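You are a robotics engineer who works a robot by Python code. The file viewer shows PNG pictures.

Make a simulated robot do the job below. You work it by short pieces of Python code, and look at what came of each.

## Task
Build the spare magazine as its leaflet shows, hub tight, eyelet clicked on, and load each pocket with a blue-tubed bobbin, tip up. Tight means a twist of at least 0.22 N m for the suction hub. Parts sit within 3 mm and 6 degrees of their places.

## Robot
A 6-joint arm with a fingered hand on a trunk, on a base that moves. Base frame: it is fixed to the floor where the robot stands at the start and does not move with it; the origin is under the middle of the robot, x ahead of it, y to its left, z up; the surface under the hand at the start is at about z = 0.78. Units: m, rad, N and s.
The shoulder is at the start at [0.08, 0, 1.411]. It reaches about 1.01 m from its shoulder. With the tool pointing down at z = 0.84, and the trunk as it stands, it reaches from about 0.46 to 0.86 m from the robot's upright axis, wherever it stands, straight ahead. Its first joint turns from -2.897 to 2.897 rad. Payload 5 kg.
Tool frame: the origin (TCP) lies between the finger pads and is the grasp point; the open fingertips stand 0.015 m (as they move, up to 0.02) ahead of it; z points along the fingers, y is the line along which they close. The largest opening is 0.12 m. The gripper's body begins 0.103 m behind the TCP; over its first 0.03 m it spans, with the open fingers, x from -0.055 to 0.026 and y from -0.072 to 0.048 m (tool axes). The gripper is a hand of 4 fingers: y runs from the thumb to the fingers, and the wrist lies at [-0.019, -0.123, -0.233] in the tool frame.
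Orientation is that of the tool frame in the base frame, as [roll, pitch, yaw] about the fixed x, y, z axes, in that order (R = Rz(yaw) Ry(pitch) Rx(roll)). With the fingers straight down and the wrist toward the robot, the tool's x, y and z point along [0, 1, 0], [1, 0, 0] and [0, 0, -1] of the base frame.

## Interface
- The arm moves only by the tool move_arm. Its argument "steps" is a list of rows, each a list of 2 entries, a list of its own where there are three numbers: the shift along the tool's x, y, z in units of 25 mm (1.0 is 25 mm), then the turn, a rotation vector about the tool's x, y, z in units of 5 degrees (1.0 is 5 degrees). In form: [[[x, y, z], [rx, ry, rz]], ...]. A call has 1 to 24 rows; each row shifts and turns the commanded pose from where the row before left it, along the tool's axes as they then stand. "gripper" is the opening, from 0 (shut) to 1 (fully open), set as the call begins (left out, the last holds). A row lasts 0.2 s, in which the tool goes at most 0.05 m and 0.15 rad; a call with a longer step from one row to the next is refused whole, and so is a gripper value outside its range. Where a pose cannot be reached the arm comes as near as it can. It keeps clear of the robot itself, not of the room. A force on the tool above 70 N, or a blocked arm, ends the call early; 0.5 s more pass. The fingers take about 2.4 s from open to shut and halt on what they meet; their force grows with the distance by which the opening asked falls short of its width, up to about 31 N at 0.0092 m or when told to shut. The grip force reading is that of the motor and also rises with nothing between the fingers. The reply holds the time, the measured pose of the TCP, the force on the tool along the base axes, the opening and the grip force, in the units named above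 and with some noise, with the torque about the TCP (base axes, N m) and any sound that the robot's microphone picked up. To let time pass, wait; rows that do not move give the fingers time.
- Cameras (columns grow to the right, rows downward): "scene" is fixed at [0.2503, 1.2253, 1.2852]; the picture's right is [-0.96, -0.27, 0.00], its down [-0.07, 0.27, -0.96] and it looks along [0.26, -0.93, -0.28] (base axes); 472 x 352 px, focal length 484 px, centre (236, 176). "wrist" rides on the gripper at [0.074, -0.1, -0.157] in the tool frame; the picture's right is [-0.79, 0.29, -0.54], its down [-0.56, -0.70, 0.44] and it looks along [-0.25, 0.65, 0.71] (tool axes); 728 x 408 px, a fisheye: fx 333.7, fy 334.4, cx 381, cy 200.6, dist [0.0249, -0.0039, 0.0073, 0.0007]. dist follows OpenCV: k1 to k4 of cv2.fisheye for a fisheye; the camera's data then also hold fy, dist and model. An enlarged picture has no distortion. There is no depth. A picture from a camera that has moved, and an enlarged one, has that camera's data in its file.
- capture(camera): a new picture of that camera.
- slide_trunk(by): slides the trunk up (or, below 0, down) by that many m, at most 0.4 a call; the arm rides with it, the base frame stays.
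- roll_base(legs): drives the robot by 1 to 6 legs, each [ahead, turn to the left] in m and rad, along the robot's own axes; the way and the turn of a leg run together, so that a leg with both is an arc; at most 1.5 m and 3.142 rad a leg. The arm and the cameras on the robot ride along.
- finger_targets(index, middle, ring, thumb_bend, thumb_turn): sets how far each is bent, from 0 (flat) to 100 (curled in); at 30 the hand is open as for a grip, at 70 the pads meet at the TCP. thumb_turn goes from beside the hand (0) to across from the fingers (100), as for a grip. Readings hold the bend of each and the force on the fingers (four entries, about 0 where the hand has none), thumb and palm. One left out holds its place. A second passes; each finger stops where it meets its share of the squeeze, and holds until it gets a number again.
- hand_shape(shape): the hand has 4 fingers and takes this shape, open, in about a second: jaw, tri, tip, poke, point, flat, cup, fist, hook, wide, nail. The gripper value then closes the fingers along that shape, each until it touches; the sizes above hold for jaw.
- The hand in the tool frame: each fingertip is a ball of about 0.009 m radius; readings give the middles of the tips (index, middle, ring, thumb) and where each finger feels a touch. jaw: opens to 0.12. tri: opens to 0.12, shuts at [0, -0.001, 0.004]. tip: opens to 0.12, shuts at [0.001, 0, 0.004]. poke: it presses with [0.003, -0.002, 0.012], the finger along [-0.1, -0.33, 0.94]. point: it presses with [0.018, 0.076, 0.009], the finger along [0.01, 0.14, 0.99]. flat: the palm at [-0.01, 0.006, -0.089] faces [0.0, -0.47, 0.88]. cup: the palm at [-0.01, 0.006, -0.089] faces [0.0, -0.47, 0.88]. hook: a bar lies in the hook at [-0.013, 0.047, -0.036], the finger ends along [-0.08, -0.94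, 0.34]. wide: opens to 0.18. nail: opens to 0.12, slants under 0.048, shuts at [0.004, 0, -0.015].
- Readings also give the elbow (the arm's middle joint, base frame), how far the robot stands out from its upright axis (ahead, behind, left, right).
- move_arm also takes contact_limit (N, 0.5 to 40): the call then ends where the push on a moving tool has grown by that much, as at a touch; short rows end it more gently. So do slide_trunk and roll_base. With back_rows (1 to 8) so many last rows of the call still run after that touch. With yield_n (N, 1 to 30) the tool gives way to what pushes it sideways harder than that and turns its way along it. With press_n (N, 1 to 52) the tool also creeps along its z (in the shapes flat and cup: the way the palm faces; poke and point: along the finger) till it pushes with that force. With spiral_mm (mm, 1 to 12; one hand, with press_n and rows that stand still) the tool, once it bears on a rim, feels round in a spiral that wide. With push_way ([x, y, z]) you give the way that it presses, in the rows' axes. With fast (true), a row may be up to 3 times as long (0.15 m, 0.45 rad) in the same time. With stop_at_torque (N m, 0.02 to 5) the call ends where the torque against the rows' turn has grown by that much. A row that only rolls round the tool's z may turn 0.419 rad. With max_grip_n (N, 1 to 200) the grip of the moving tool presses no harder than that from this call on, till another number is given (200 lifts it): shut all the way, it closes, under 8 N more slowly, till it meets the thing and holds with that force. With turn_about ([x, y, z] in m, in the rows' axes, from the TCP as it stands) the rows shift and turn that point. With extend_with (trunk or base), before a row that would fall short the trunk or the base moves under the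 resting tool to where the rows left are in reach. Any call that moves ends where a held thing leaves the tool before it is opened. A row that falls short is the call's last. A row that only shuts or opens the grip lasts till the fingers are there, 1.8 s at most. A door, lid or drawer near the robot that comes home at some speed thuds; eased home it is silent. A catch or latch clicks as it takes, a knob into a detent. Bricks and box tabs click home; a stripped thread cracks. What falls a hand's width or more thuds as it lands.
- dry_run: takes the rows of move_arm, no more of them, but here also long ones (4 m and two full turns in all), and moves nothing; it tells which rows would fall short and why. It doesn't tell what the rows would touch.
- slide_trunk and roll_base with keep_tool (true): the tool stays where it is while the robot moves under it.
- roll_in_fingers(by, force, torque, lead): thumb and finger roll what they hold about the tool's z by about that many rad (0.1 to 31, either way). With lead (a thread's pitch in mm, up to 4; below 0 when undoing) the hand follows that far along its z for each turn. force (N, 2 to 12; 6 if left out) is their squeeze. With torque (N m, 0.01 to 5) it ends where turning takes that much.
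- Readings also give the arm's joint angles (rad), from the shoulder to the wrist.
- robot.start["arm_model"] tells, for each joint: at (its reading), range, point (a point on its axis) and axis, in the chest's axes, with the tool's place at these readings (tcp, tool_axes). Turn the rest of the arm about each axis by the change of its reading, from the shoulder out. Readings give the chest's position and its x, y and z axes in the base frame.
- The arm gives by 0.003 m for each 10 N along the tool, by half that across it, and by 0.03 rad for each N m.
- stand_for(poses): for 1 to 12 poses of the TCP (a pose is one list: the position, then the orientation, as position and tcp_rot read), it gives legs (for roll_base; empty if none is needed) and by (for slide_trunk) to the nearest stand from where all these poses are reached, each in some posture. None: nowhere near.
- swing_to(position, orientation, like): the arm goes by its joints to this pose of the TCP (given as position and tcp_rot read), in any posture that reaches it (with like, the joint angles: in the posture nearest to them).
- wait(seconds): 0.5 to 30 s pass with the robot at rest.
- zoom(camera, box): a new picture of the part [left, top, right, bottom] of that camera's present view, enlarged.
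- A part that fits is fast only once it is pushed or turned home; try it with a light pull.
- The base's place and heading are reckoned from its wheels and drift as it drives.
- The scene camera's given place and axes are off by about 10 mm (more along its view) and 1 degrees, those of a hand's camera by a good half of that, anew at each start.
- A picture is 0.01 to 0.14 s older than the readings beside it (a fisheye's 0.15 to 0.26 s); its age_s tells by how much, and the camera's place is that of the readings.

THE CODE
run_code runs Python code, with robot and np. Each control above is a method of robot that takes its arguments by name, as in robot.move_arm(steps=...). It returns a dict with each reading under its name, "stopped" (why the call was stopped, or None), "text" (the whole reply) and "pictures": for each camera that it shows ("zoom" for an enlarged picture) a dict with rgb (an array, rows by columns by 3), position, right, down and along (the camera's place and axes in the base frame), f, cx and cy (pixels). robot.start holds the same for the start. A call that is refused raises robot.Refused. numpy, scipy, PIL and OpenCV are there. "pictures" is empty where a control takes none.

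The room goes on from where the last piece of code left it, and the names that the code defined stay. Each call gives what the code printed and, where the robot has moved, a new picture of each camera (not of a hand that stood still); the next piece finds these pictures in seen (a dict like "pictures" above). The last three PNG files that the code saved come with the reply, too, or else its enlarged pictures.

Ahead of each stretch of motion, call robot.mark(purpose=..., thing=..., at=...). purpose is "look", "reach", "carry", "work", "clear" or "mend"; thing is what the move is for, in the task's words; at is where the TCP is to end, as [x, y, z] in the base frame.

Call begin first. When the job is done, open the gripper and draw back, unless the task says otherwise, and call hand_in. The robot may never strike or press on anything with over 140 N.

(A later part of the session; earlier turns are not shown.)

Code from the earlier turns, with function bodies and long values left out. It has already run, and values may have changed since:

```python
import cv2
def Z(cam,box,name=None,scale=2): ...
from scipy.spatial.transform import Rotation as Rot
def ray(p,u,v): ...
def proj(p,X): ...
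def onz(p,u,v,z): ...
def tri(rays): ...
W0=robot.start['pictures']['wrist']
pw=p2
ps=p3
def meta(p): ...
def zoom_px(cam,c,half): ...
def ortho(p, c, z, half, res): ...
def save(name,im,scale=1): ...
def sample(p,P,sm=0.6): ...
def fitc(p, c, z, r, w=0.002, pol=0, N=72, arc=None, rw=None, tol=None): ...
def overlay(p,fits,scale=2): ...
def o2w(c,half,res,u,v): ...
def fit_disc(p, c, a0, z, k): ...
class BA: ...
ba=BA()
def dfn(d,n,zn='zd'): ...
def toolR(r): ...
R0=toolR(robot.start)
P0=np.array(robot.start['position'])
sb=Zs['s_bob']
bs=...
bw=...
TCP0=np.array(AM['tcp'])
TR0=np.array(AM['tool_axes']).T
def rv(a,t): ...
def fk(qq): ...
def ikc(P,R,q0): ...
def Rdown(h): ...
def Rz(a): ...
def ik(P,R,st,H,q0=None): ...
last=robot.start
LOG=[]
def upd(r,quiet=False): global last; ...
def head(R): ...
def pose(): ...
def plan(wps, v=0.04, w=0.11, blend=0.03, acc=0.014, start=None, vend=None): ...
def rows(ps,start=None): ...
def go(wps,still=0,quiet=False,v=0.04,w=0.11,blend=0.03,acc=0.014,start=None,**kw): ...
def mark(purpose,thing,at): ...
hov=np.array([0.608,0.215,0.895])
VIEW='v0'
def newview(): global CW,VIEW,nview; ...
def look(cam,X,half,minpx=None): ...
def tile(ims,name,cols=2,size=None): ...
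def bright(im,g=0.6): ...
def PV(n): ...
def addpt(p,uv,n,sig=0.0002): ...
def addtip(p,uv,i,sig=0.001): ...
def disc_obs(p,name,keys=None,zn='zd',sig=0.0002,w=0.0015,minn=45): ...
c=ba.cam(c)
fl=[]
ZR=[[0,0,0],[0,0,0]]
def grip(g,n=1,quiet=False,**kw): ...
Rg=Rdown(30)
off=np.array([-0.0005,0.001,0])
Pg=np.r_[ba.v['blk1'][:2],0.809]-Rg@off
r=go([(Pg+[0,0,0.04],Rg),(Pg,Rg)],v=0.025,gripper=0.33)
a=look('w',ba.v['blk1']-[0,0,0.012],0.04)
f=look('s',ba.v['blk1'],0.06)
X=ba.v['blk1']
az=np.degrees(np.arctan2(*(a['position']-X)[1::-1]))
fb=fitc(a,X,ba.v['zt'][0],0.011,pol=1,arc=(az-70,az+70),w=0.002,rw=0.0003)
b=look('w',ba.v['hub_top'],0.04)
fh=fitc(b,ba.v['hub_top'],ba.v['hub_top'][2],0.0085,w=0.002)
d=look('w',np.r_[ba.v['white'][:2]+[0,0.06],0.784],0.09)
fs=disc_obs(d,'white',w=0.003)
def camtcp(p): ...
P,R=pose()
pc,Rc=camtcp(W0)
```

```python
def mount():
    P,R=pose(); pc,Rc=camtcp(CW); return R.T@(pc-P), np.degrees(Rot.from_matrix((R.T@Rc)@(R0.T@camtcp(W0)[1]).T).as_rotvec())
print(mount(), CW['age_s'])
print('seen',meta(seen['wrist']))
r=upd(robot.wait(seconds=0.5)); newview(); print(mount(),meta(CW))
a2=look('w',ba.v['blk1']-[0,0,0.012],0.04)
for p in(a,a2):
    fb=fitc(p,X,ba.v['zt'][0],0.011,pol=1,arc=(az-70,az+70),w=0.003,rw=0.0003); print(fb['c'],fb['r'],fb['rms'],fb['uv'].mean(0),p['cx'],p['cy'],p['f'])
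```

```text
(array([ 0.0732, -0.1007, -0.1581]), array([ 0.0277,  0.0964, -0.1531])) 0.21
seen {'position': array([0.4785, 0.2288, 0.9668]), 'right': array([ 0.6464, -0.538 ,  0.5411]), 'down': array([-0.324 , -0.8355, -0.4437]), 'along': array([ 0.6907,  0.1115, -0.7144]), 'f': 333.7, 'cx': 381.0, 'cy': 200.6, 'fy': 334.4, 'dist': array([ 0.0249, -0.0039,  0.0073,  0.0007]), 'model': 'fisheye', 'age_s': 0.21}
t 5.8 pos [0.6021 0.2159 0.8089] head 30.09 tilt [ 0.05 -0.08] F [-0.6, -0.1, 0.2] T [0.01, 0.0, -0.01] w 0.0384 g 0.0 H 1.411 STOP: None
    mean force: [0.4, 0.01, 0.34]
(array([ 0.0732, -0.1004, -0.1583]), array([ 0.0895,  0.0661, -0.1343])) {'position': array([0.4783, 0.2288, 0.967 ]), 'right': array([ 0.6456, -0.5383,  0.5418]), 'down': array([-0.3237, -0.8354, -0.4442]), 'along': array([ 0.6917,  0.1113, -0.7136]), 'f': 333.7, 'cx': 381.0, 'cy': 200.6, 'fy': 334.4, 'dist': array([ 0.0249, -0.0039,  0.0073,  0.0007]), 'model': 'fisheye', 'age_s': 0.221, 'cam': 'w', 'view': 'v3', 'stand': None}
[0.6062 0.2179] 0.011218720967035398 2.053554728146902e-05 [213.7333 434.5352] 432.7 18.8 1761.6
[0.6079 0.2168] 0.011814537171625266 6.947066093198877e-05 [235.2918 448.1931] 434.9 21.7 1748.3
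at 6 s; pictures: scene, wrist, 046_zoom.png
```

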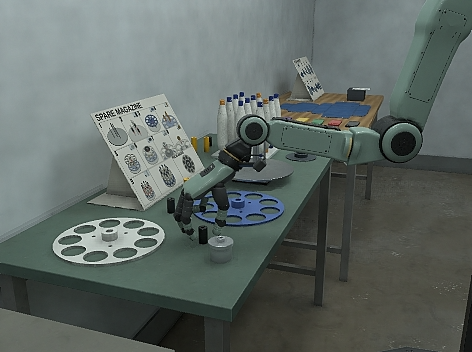

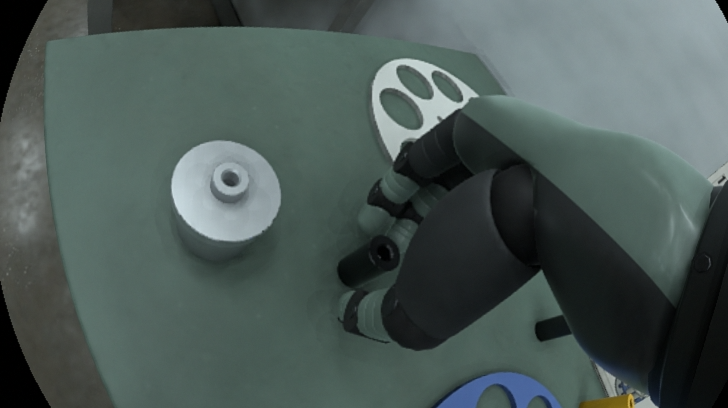

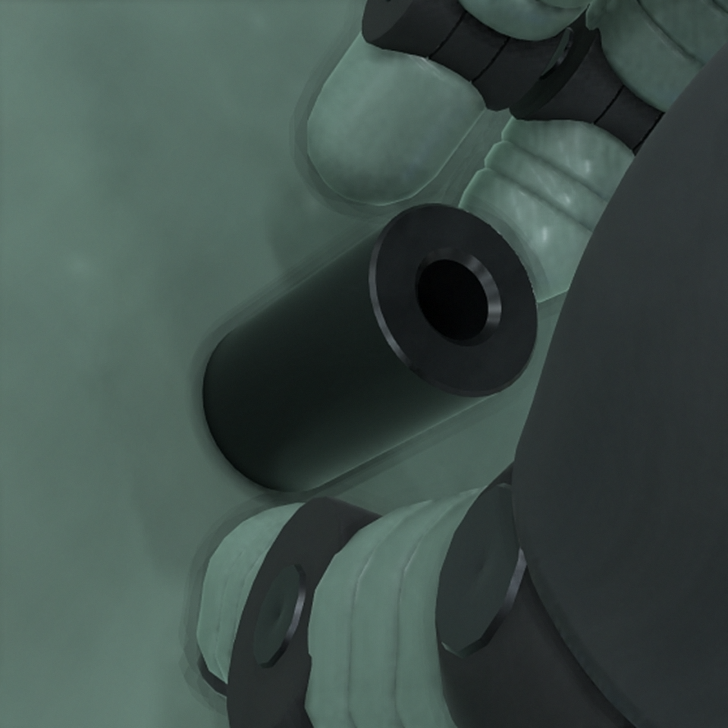

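```python
VP={'v0':(P0,R0,W0),'v3':(*pose(),CW)}
for v in('v1','v2'): ba.var(v,np.zeros(6),[1.5e-3,1.5e-3,3e-3]+[2e-3]*3)
for o in ba.obs:
    if o['name'] in('thumb_w','mid_w','index_w','tip0wv1'): o['sig']=0.002
    if o['name'].startswith('tip') and 'sv1' in o['name']: o['sig']=0.002
addpt(a2,(453.5,300),'blk1',0.00015)
ba.solve(3)
a2=ba.cam(a2); X=ba.v['blk1']
fb=fitc(a2,X,ba.v['zt'][0],0.011,pol=1,arc=(az-70,az+70),w=0.003,rw=0.0003); print(fb['c'],fb['r'],fb['rms'])
ba.add_c(fb,lambda V,n='blk1':(V[n][:2],V['zt'][0]+0.0003,V['rsp'][0]),0.0002,'blk1bot3')
b=look('w',ba.v['hub_top'],0.04)
fh=fitc(b,ba.v['hub_top'],ba.v['hub_top'][2],0.0085,w=0.003); print(fh['c'],fh['r'],fh['rms'],fh['n'])
addpt(b,proj(b,np.r_[fh['c'],fh['z']]),'hub_top',0.00015)
ba.solve(3)
d=look('w',np.r_[ba.v['white'][:2]+[0,0.06],0.784],0.09); fs=disc_obs(d,'white',w=0.004,minn=36); print(len(fs))
f=look('s',ba.v['blk1'],0.06)
ba.solve(3); ba.show('dS','dW','v0','v1','v2','v3','zd','zt','rsp','disc','blk1','blk2','hub_top','rodA','rodB','rodC','post')
P,R=pose(); im=cv2.resize(bright(f['rgb']),None,fx=3,fy=3,interpolation=cv2.INTER_CUBIC); f=ba.cam(f); a2=ba.cam(a2); im2=bright(a2['rgb'])
for t in last['fingertips']:
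    for pp,ii,s in((f,im,3),(a2,im2,1)):
        Xx=P+R@t; u=proj(pp,Xx)*s; cv2.circle(ii,(int(u[0]),int(u[1])),int(s*0.009*pp['f']/((Xx-pp['position'])@pp['along'])),(255,0,0),1)
save('a1.png',im); tile([im2,overlay(d,fs,1)],'a2.png')
print('spacer in tool',R.T@(ba.v['blk1']-P))
```

```text
chi2 48.1 nobs 117 worst [('blk1_wv2', 1.7), ('thumb_w', 1.6), ('blk2_wv1', 1.6), ('tip0wv1', 1.5), ('blk1_wv1', 1.5), ('blk2w', 1.5)]
[0.6046 0.2186] 0.011102309822987575 1.893974635264268e-05
[0.5397 0.2863] 0.00862637577274135 2.0498426737293454e-05 71
chi2 50.8 nobs 119 worst [('blk1top', 1.6), ('thumb_w', 1.6), ('tip0wv1', 1.6), ('blk1bot', 1.5), ('blk2w', 1.5), ('blk2_wv1', 1.5)]
4
chi2 53.8 nobs 123 worst [('thumb_w', 1.8), ('blk1top', 1.7), ('blk1bot', 1.6), ('tip0wv1', 1.5), ('thumb_s', 1.5), ('blk2w', 1.5)]
dS [ 0.0062  0.0022  0.0124 -0.0258  0.0023  0.0049] +- [0.0035 0.0012 0.0018 0.0006 0.0026 0.0009]
dW [ 0.0055  0.0038 -0.0005  0.0046 -0.0012 -0.0012] +- [0.0008 0.0009 0.0011 0.0019 0.0014 0.002 ]
v0 [-0.      0.0001  0.0001  0.0001 -0.0002  0.0003] +- [0.0003 0.0003 0.0003 0.0006 0.0006 0.0005]
v1 [ 0.0014 -0.0006  0.0041  0.0004 -0.0005  0.0017] +- [0.0004 0.0004 0.0006 0.0012 0.0013 0.0007]
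v2 [ 0.0004  0.      0.0027 -0.0008  0.0014  0.0001] +- [0.0004 0.0004 0.0007 0.0018 0.0016 0.0013]
v3 [ 0.     -0.     -0.0001 -0.0001  0.     -0.0002] +- [0.0002 0.0002 0.0002 0.0004 0.0004 0.0004]
zd [0.7871] +- [0.001]
zt [0.7815] +- [0.0011]
rsp [0.0111] +- [0.0001]
disc [0.044  0.0049 0.094  0.0273] +- [0.0001 0.     0.0001 0.    ]
blk1 [0.6037 0.2183 0.8208] +- [0.001  0.0009 0.001 ]
blk2 [0.753  0.057  0.8209] +- [0.0008 0.0011 0.0011]
hub_top [0.5392 0.2854 0.8321] +- [0.0011 0.0009 0.001 ]
rodA [ 0.6439 -0.3017  0.9311] +- [0.0013 0.0022 0.0017]
rodB [ 0.5813 -0.2609  0.93  ] +- [0.0012 0.002  0.0016]
rodC [ 0.5748 -0.3358  0.9303] +- [0.0013 0.0022 0.0016]
post [ 0.5999 -0.2963  0.9679] +- [0.0013 0.0022 0.0016]
spacer in tool [ 0.0013  0.0026 -0.0119]
at 6 s; pictures: a1.png, a2.png
```

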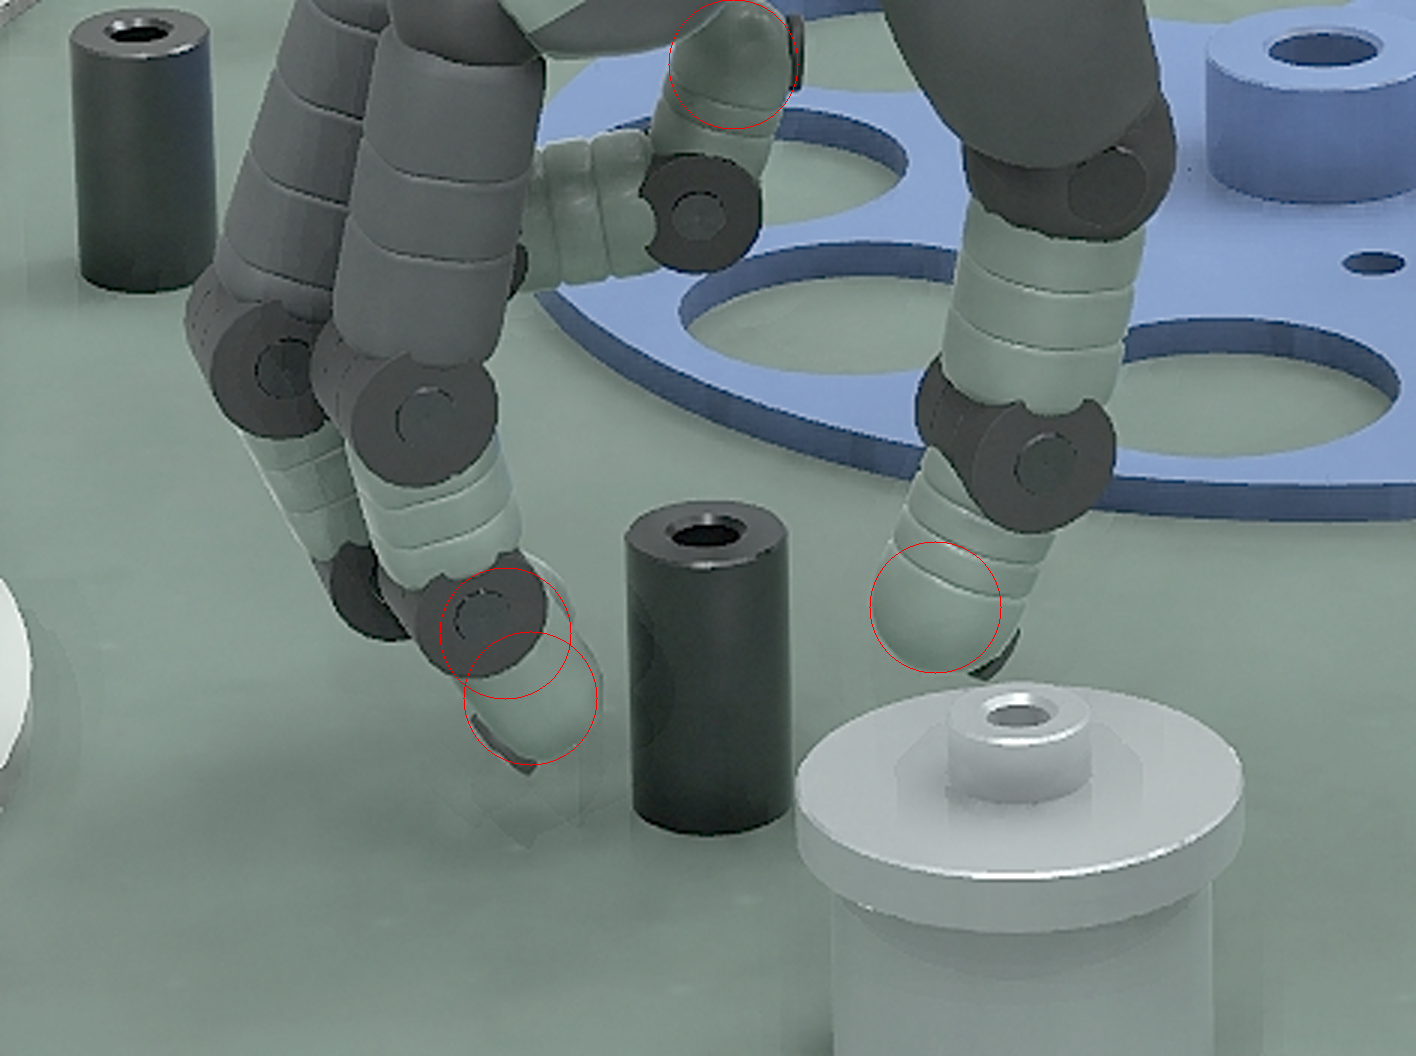

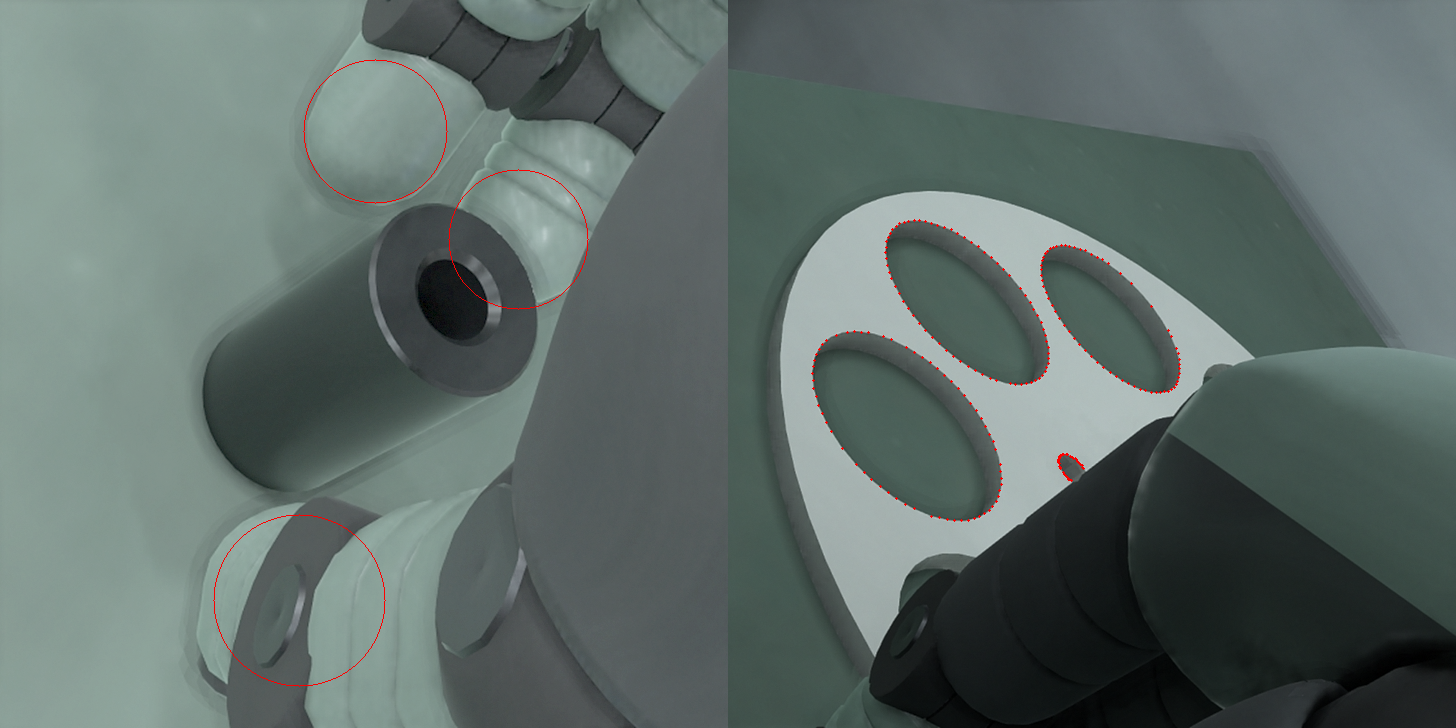

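```python
r=upd(robot.move_arm(steps=[[[0.0017/0.025,0.0011/0.025,0],[0,0,0]]]+[ZR]*6,gripper=0.0,max_grip_n=7.5))
print(r['fingertips'],r['finger forces'],r['bend'])
newview(); print(mount())
a=look('w',ba.v['blk1']-[0,0,0.012],0.04); f=look('s',ba.v['blk1'],0.06)
save('a1.png',bright(a['rgb']),1.2); save('a2.png',bright(f['rgb']),2)
```

```text
t 7.6 pos [0.603  0.2198 0.8099] head 30.09 tilt [ 0.05 -0.08] F [0.2, 0.9, 0.3] T [-0.01, -0.01, -0.03] w 0.0126 g 6.9 H 1.411 STOP: None
    mean force: [-0.01, 0.27, 0.1] | touch: [[0.0056, 0.0067, 0.0055], [-0.0079, 0.0086, 0.005], -, [-0.0002, -0.0106, 0.0033]] | joints allow a turn about the tool's z of: [2.443, -1.92]
[[0.0107, 0.0115, 0.0058], [-0.012, 0.0144, 0.0047], [-0.0334, -0.0076, -0.0714], [0.0002, -0.0191, 0.0037]] [3.4, 3.9, 0.0, 0.0, 6.7, 0.0] [67.0, 66.0, 98.0, 64.0, 100.0]
(array([ 0.0742, -0.1015, -0.1568]), array([ 0.0697,  0.0508, -0.1252]))
at 8 s; pictures: scene, wrist, a1.png, a2.png
```

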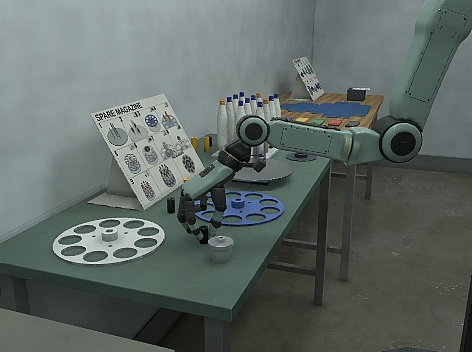

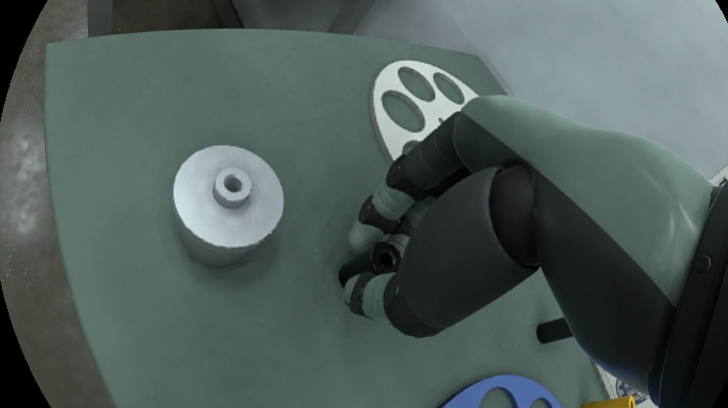

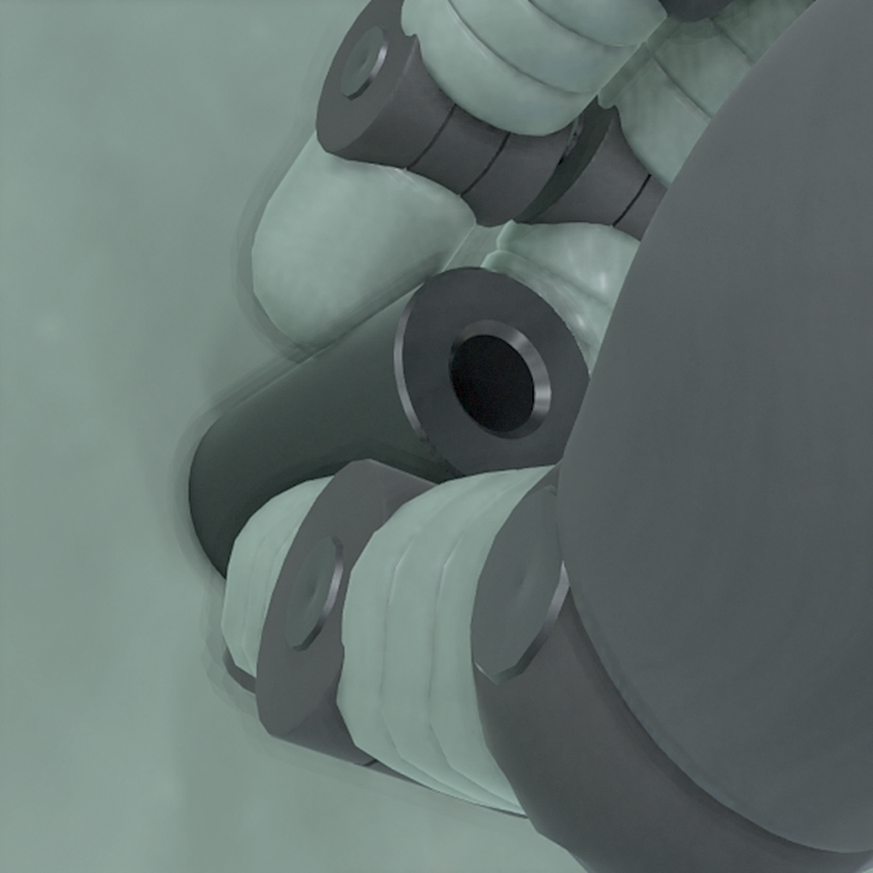

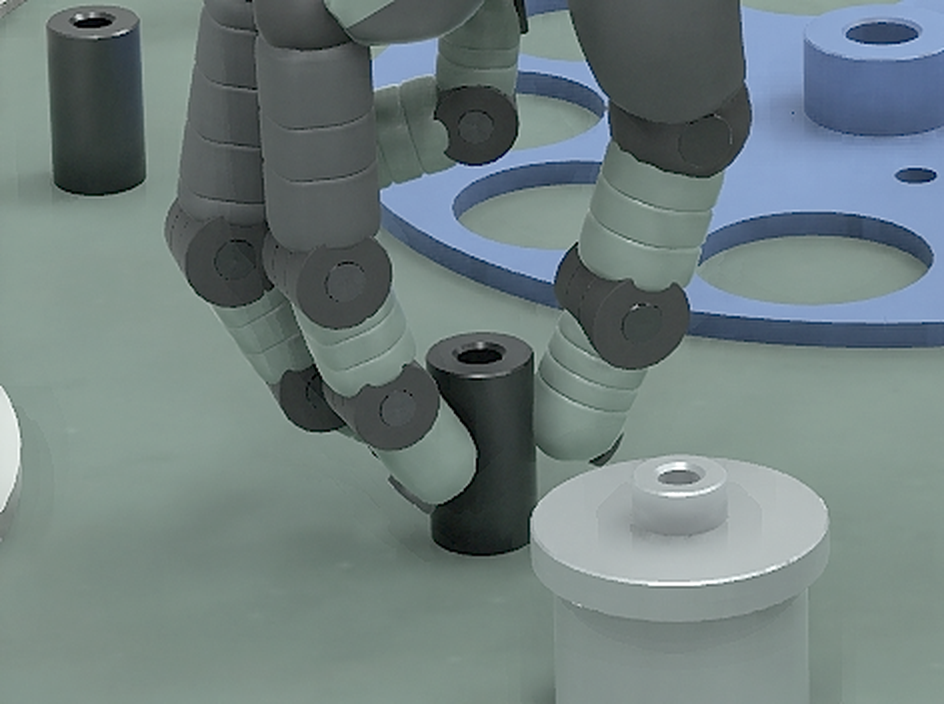

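```python
VP[VIEW]=(*pose(),CW); print(VIEW)
ba.var(VIEW,np.zeros(6),[3e-3]*3+[1e-3]*3)
b=look('w',ba.v['hub_top'],0.04)
fh=fitc(b,ba.v['hub_top'],ba.v['hub_top'][2],0.0086,w=0.004); print(fh['c'],fh['r'],fh['rms'],fh['n'])
addpt(b,proj(b,np.r_[fh['c'],fh['z']]),'hub_top',0.00015)
d=look('w',np.r_[ba.v['white'][:2]+[0,0.06],0.784],0.09); fs=disc_obs(d,'white',w=0.005,minn=36); print(len(fs))
ba.solve(3); ba.show('v3',VIEW)
for v in('v3',VIEW): print(v,'read',VP[v][0],'cam',VP[v][2]['position'],'cam-true',ba.cam(VP[v][2])['position'])
print(last['joint angles'],fk(np.array(last['joint angles']))[0]+last['chest position'])
```

```text
v4
[0.5385 0.2864] 0.00856121211446015 1.7723679967545966e-05 70
4
chi2 54.8 nobs 128 worst [('thumb_w', 1.8), ('blk1top', 1.7), ('blk1bot', 1.6), ('tip0wv1', 1.5), ('thumb_s', 1.5), ('blk2w', 1.5)]
v3 [ 0.     -0.     -0.0001 -0.0001  0.     -0.0002] +- [0.0002 0.0002 0.0002 0.0004 0.0004 0.0004]
v4 [ 0.0008 -0.001  -0.0001  0.     -0.0002 -0.0004] +- [0.0003 0.0004 0.0005 0.0009 0.0009 0.0007]
v3 read [0.6021 0.2159 0.8089] cam [0.4783 0.2288 0.967 ] cam-true [0.4803 0.2225 0.9686]
v4 read [0.603  0.2198 0.8099] cam [0.4777 0.233  0.9665] cam-true [0.4804 0.2258 0.968 ]
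[-0.319, 0.171, 0.0, 1.59, 0.138, -1.127, -0.225] [0.6026 0.2196 0.8101]
at 8 s; pictures: 056_zoom.png, 057_zoom.png
```

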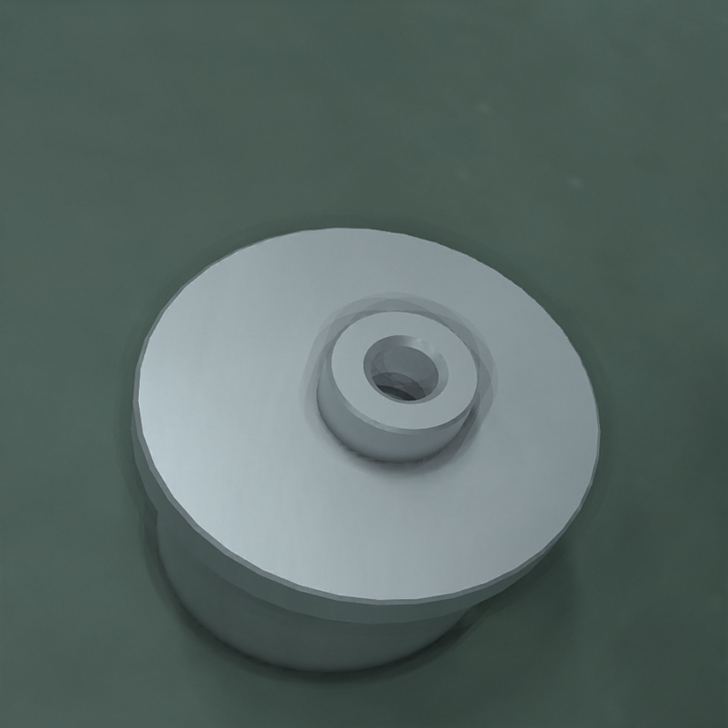

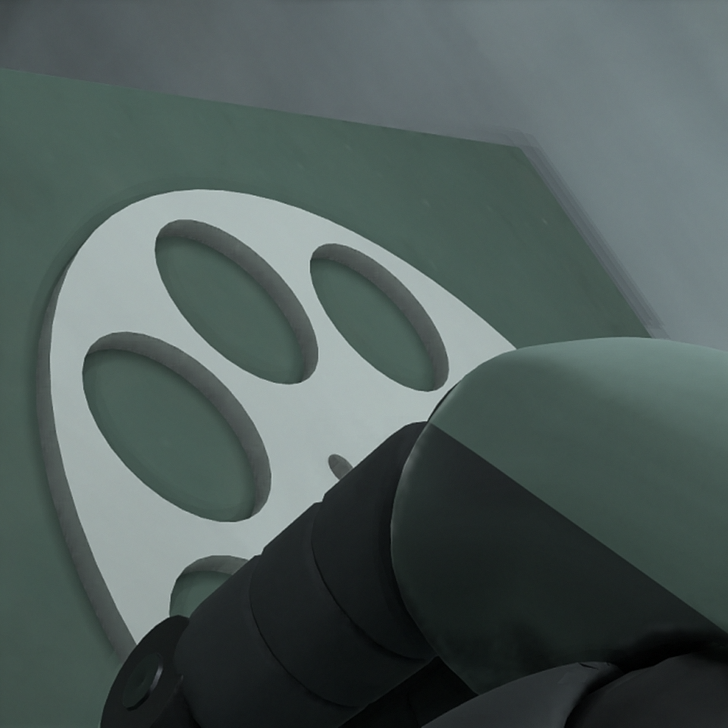

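```python
# replay the commanded pose
def T_(P,R): T=np.eye(4); T[:3,:3]=R; T[:3,3]=P; return T
rd=lambda r:T_(np.array(r['position']),toolR(r))
u,_,vt=np.linalg.svd(TR0); Tc=T_(TCP0+[0,0,1.411],u@vt)
Tc=Tc@np.linalg.inv(rd(LOG[0]))@T_(hov,Rdown(30))@np.linalg.inv(rd(LOG[1]))@T_(Pg,Rg)@T_([0.0017,0.0011,0],np.eye(3))
CMD=[Tc[:3,3].copy(),Tc[:3,:3].copy()]; print(CMD[0],head(CMD[1]))
def advance(rs):
    P,R=CMD
    for s,t in rs: P=P+R@(np.array(s)*0.025); R=R@Rot.from_rotvec(np.radians(np.array(t)*5.)).as_matrix()
    CMD[0],CMD[1]=P,R
def mv(rs,quiet=False,**kw):
    r=upd(robot.move_arm(steps=rs,**kw),quiet)
    if r['stopped'] or kw.get('press_n') or kw.get('yield_n'): CMD[0],CMD[1]=pose()
    else: advance(rs)
    if not quiet: print('    read-cmd mm',((np.array(r['position'])-CMD[0])*1000).round(1))
    return r
def go(wps,still=2,quiet=False,v=0.04,w=0.11,blend=0.03,acc=0.014,**kw):
    st=(CMD[0].copy(),CMD[1].copy()); rs=rows(plan(wps,v,w,blend,acc,st),st)+[ZR]*still
    for i in range(0,len(rs),24):
        r=mv(rs[i:i+24],quiet or i+24<len(rs),**kw)
        if r['stopped']: print('STOPPED',r['stopped']); break
    return r
def grip(g,n=1,**kw): return mv([ZR]*n,gripper=g,**kw)
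def seg(a,b,r,n): return [np.r_[np.array(a)+(np.array(b)-np.array(a))*t,r] for t in np.linspace(0,1,n)]
def hand_spheres(op=0.03):
    y=op/2+0.009; S=[]
    for x in(0.011,-0.012):
        S+=seg((x,y,0.005),(x,0.028+y*0.62,-0.04),0.0115,5)+seg((x,0.028+y*0.62,-0.04),(x,0.035,-0.098),0.013,5)
    S+=seg((0,-y,0.003),(0,-0.022-y*0.62,-0.022),0.011,3)+seg((0,-0.022-y*0.62,-0.022),(0,-0.033-y*0.35,-0.055),0.0125,3)+seg((0,-0.033-y*0.35,-0.062),(0.005,-0.03,-0.105),0.018,3)
    S+=seg((-0.034,0.03,-0.09),(-0.034,0.025,-0.048),0.012,3)+seg((-0.034,0.025,-0.048),(-0.034,-0.004,-0.048),0.012,3)+[np.r_[-0.034,-0.008,-0.068,0.01]]
    for x in(0.005,-0.017,-0.038): S+=seg((x,0.022,-0.108),(x*0.8-0.003,-0.045,-0.143),0.022,5)
    S+=[np.r_[-0.019,-0.074,-0.168,0.036],np.r_[-0.019,-0.1,-0.202,0.038],np.r_[0.08,-0.108,-0.167,0.021]]+seg((0.015,-0.09,-0.165),(0.07,-0.105,-0.168),0.012,4)+seg((0.02,-0.09,-0.19),(0.085,-0.115,-0.195),0.008,4)
    return np.array(S)
def arm_spheres(qq,st,H):
    _,_,pts,axs=fk(qq); Q=Rz(st[2]); pts=pts@Q.T+np.r_[st[0],st[1],H]; axs=axs@Q.T
    w=pts[4]; f0=w-axs[3]*0.235
    return np.array(seg(w-axs[4]*0.016,w+axs[4]*0.016,0.044,3)+seg(w-axs[3]*0.05,f0,0.042,7)+seg(f0,pts[2],0.048,4)+seg(pts[2]-axs[2]*0.02,pts[2]+axs[2]*0.02,0.06,2)+seg(pts[2],pts[1],0.055,8))
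def draw_spheres(p,S,scale=3):
    im=cv2.resize(bright(p['rgb'],0.8),None,fx=scale,fy=scale,interpolation=cv2.INTER_CUBIC)
    for s in S:
        u=proj(p,s[:3])*scale; cv2.circle(im,(int(u[0]),int(u[1])),int(scale*s[3]*p['f']/((s[:3]-p['position'])@p['along'])),(255,0,0),1)
    return im
P,R=pose(); hs=hand_spheres(0.0126); hs[:,:3]=hs[:,:3]@R.T+P
S=np.vstack([hs,arm_spheres(np.array(last['joint angles']),(0,0,0),1.411)])
e=look('s',[0.46,0.16,0.96],0.2); save('a1.png',draw_spheres(e,S))
```

```text
[0.6027 0.2207 0.8089] 29.90783268816346
at 8 s; pictures: a1.png
```

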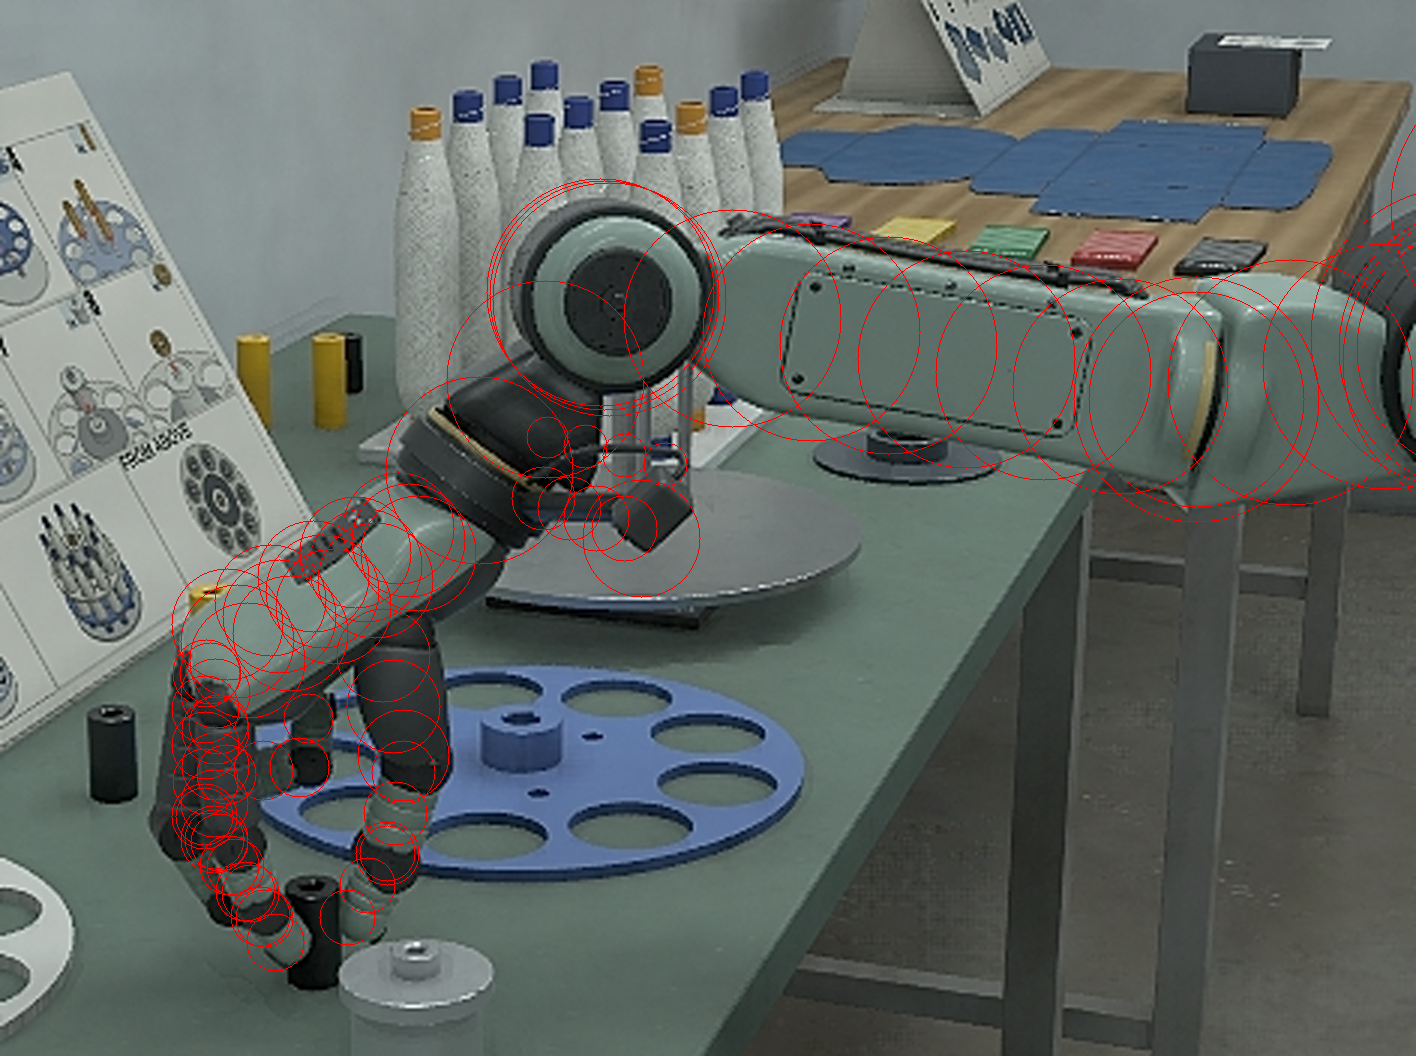

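```python
_hs=hand_spheres
def hand_spheres(op=0.03):
    y=op/2+0.009
    return np.vstack([_hs(op),seg((-0.014,0.036+y*0.62,-0.04),(-0.014,0.04,-0.09),0.013,4),seg((-0.03,-0.055,-0.14),(-0.003,-0.055,-0.14),0.024,2)])
ST=[0,0,0]
ZT=0.781
OB={}
def bobxy(k): return ba.v['bob'+k][:2] if 'bob'+k in ba.v else onz(ba.cam(sb),*np.array(bs[k])/3,np.mean([ba.v['bob'+j][2] for j in bw]))[:2]
def ob_bob(n,xy,top): OB[n]=[(*xy,top-0.21,top-0.06,0.0235),(*xy,top-0.06,top-0.04,0.019),(*xy,top-0.04,top-0.02,0.0145),(*xy,top-0.02,top,0.0105)]
def refresh_ob():
    V=ba.v; zb=np.mean([V['bob'+j][2] for j in bw])
    for k in bs: ob_bob('bob'+k,bobxy(k),zb)
    for n in('rodA','rodB','rodC'): OB[n]=[(*V[n][:2],0.78,V[n][2],0.004)]
    OB['post']=[(*V['post'][:2],0.78,V['post'][2],0.008)]; OB['plate']=[(*V['post'][:2],0.78,0.812,0.13)]
refresh_ob()
V=ba.v
for n in('blk2','blk3','yel1','yel2','yel3'): OB[n]=[(*V[n][:2],0.78,V[n][2],0.011)]
OB['hub']=[(*V['hub_top'][:2],0.78,V['hub_top'][2],0.028)]
cs=ba.cam(ps)
LF=[onz(cs,561/3,506/3,ZT),onz(cs,797/3,348/3,ZT),tri([ray(cs,350/3,130/3),ray(ba.cam(pw),1178/2,86/2)])[0]]
WL=[onz(cs,815/3,207/3,ZT),onz(cs,0,630/3,ZT)]; print(LF,WL)
def clear(S,skip=()):
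    out={}
    for n,cyl in OB.items():
        if n in skip: continue
        m=9
        for x,y,z0,z1,r in cyl:
            dr=np.hypot(S[:,0]-x,S[:,1]-y)-r; dz=np.maximum(S[:,2]-z1,z0-S[:,2])
            m=min(m,(np.where((dr>0)&(dz>0),np.hypot(dr,dz),np.maximum(dr,dz))-S[:,3]).min())
        out[n]=m
    a=LF[1]-LF[0]; b=LF[2]-LF[0]; d=S[:,:3]-LF[0]
    cp=np.clip(d@a/(a@a),0,1)[:,None]*a+np.clip(d@b/(b@b),0,1)[:,None]*b; out['leaflet']=(np.linalg.norm(d-cp,axis=1)-S[:,3]).min()
    t=WL[1]-WL[0]; nrm=np.array([-t[1],t[0],0])/np.linalg.norm(t); out['wall']=((S[:,:3]-WL[0])@nrm-S[:,3]).min()
    m=S[:,0]+S[:,3]>0.39+0.083*(S[:,1]+0.3); out['table']=(S[m,2]-S[m,3]-ZT).min() if m.any() else 9
    return out
def check(wps,op=0.03,held=None,skip=(),H=None,st=None,start=None,q0=None,lim=0.03,verbose=True):
    H=H or last['chest position'][2]; st=ST if st is None else st; start=start or (CMD[0],CMD[1]); qq=np.array(last['joint angles']) if q0 is None else q0
    hs=hand_spheres(op); hs=hs if held is None else np.vstack([hs,held]); best={}; mgs=[]; emax=0
    for P,R in plan(wps,v=0.015,w=0.05,start=start):
        qq,e,mg,_=ik(P,R,st,H,qq); emax=max(emax,e); mgs.append(mg); s=hs.copy(); s[:,:3]=s[:,:3]@R.T+P
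        for n,m in clear(np.vstack([s,arm_spheres(qq,st,H)]),skip).items(): best[n]=min(best.get(n,9),m)
    if verbose: print('ik err %.4f margin %.2f q_end'%(emax,min(mgs)),qq.round(2),{n:round(m*1000) for n,m in sorted(best.items(),key=lambda x:x[1]) if m<lim})
    return qq,best,emax,min(mgs)
def spacer_s(L): return np.array(seg((0,0,0),(0,0,L-0.023),0.011,4))
rA=ba.v['rodA']; RA=Rdown(45); hA=np.r_[rA[:2],rA[2]+0.028+0.014]
wp=[(CMD[0]+[0,0,0.09],None),((0.645,-0.12,1.025),Rdown(42)),(np.r_[rA[:2],1.025],RA),(hA,RA)]
check(wp,0.013,spacer_s(0.04)); check(wp+[(np.r_[rA[:2],0.885],RA)],0.035)
```

```text
[array([0.8319, 0.0623, 0.781 ]), array([ 0.7951, -0.3565,  0.781 ]), array([0.9771, 0.0578, 1.0467])] [array([ 0.9683, -0.932 ,  0.781 ]), array([1.0764, 0.3421, 0.781 ])]
ik err 0.0001 margin 0.12 q_end [ 0.69  0.73  0.    1.17  0.66 -1.77 -1.29] {'table': 10, 'rodA': 14, 'post': 18}
ik err 0.0001 margin 0.12 q_end [ 0.69  0.7   0.    0.96  0.64 -1.59 -1.44] {'post': 8, 'rodA': 12, 'rodC': 21, 'table': 21}
at 8 s; pictures: none, as the robot has not moved
```

```python
mark('carry','black spacer',np.r_[rA[:2],0.885])
wp=[(CMD[0]+[0,0,0.09],None),((0.645,-0.12,1.015),Rdown(42)),(np.r_[rA[:2]+[0.002,0.004],1.012],RA),(hA,RA)]
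r=go(wp,v=0.045)
print(r['fingertips'],r['finger forces'])
_nv=newview
def newview(sp=7e-4,sr=1.2e-3):
    _nv(); ba.var(VIEW,np.zeros(6),[sp]*3+[sr]*3); VP[VIEW]=(*pose(),CW,CMD[0].copy(),CMD[1].copy())
for v in('v0','v3','v4'): ba.var(v,np.zeros(6),[7e-4]*3+[1.2e-3]*3)
newview(); print(mount())
a=look('w',rA+[0,0,0.015],0.045); b=look('w',ba.v['post']*[1,1,0]+[0,0,0.89],0.11); f=look('s',rA+[-0.03,0,0.015],0.06)
save('a1.png',bright(a['rgb'],0.8),2); save('a2.png',bright(b['rgb'],0.8),2); save('a3.png',bright(f['rgb'],0.8),3)
```

```text
t 11.7 pos [ 0.6453 -0.302   0.9725] head 44.87 tilt [ 0.23 -0.07] F [0.0, 0.8, -0.8] T [-0.01, 0.01, -0.01] w 0.0127 g 7.7 H 1.411 STOP: None
    mean force: [-0.55, 0.13, -0.07] | touch: [[0.0056, 0.0076, 0.0053], [-0.0078, 0.0088, 0.0046], -, [0.0001, -0.0106, 0.0033]] | joints allow a turn about the tool's z of: [2.967, -0.698]
    read-cmd mm [ 1.4 -0.4 -0.7]
[[0.0107, 0.0115, 0.0058], [-0.012, 0.0144, 0.0047], [-0.0338, -0.0054, -0.078], [0.0002, -0.0191, 0.0037]] [3.6, 4.4, 0.0, 0.0, 6.4, 0.0]
(array([ 0.0737, -0.1008, -0.1573]), array([ 0.0489, -0.1091, -0.0952]))
at 12 s; pictures: scene, wrist, a1.png, a2.png, a3.png
```

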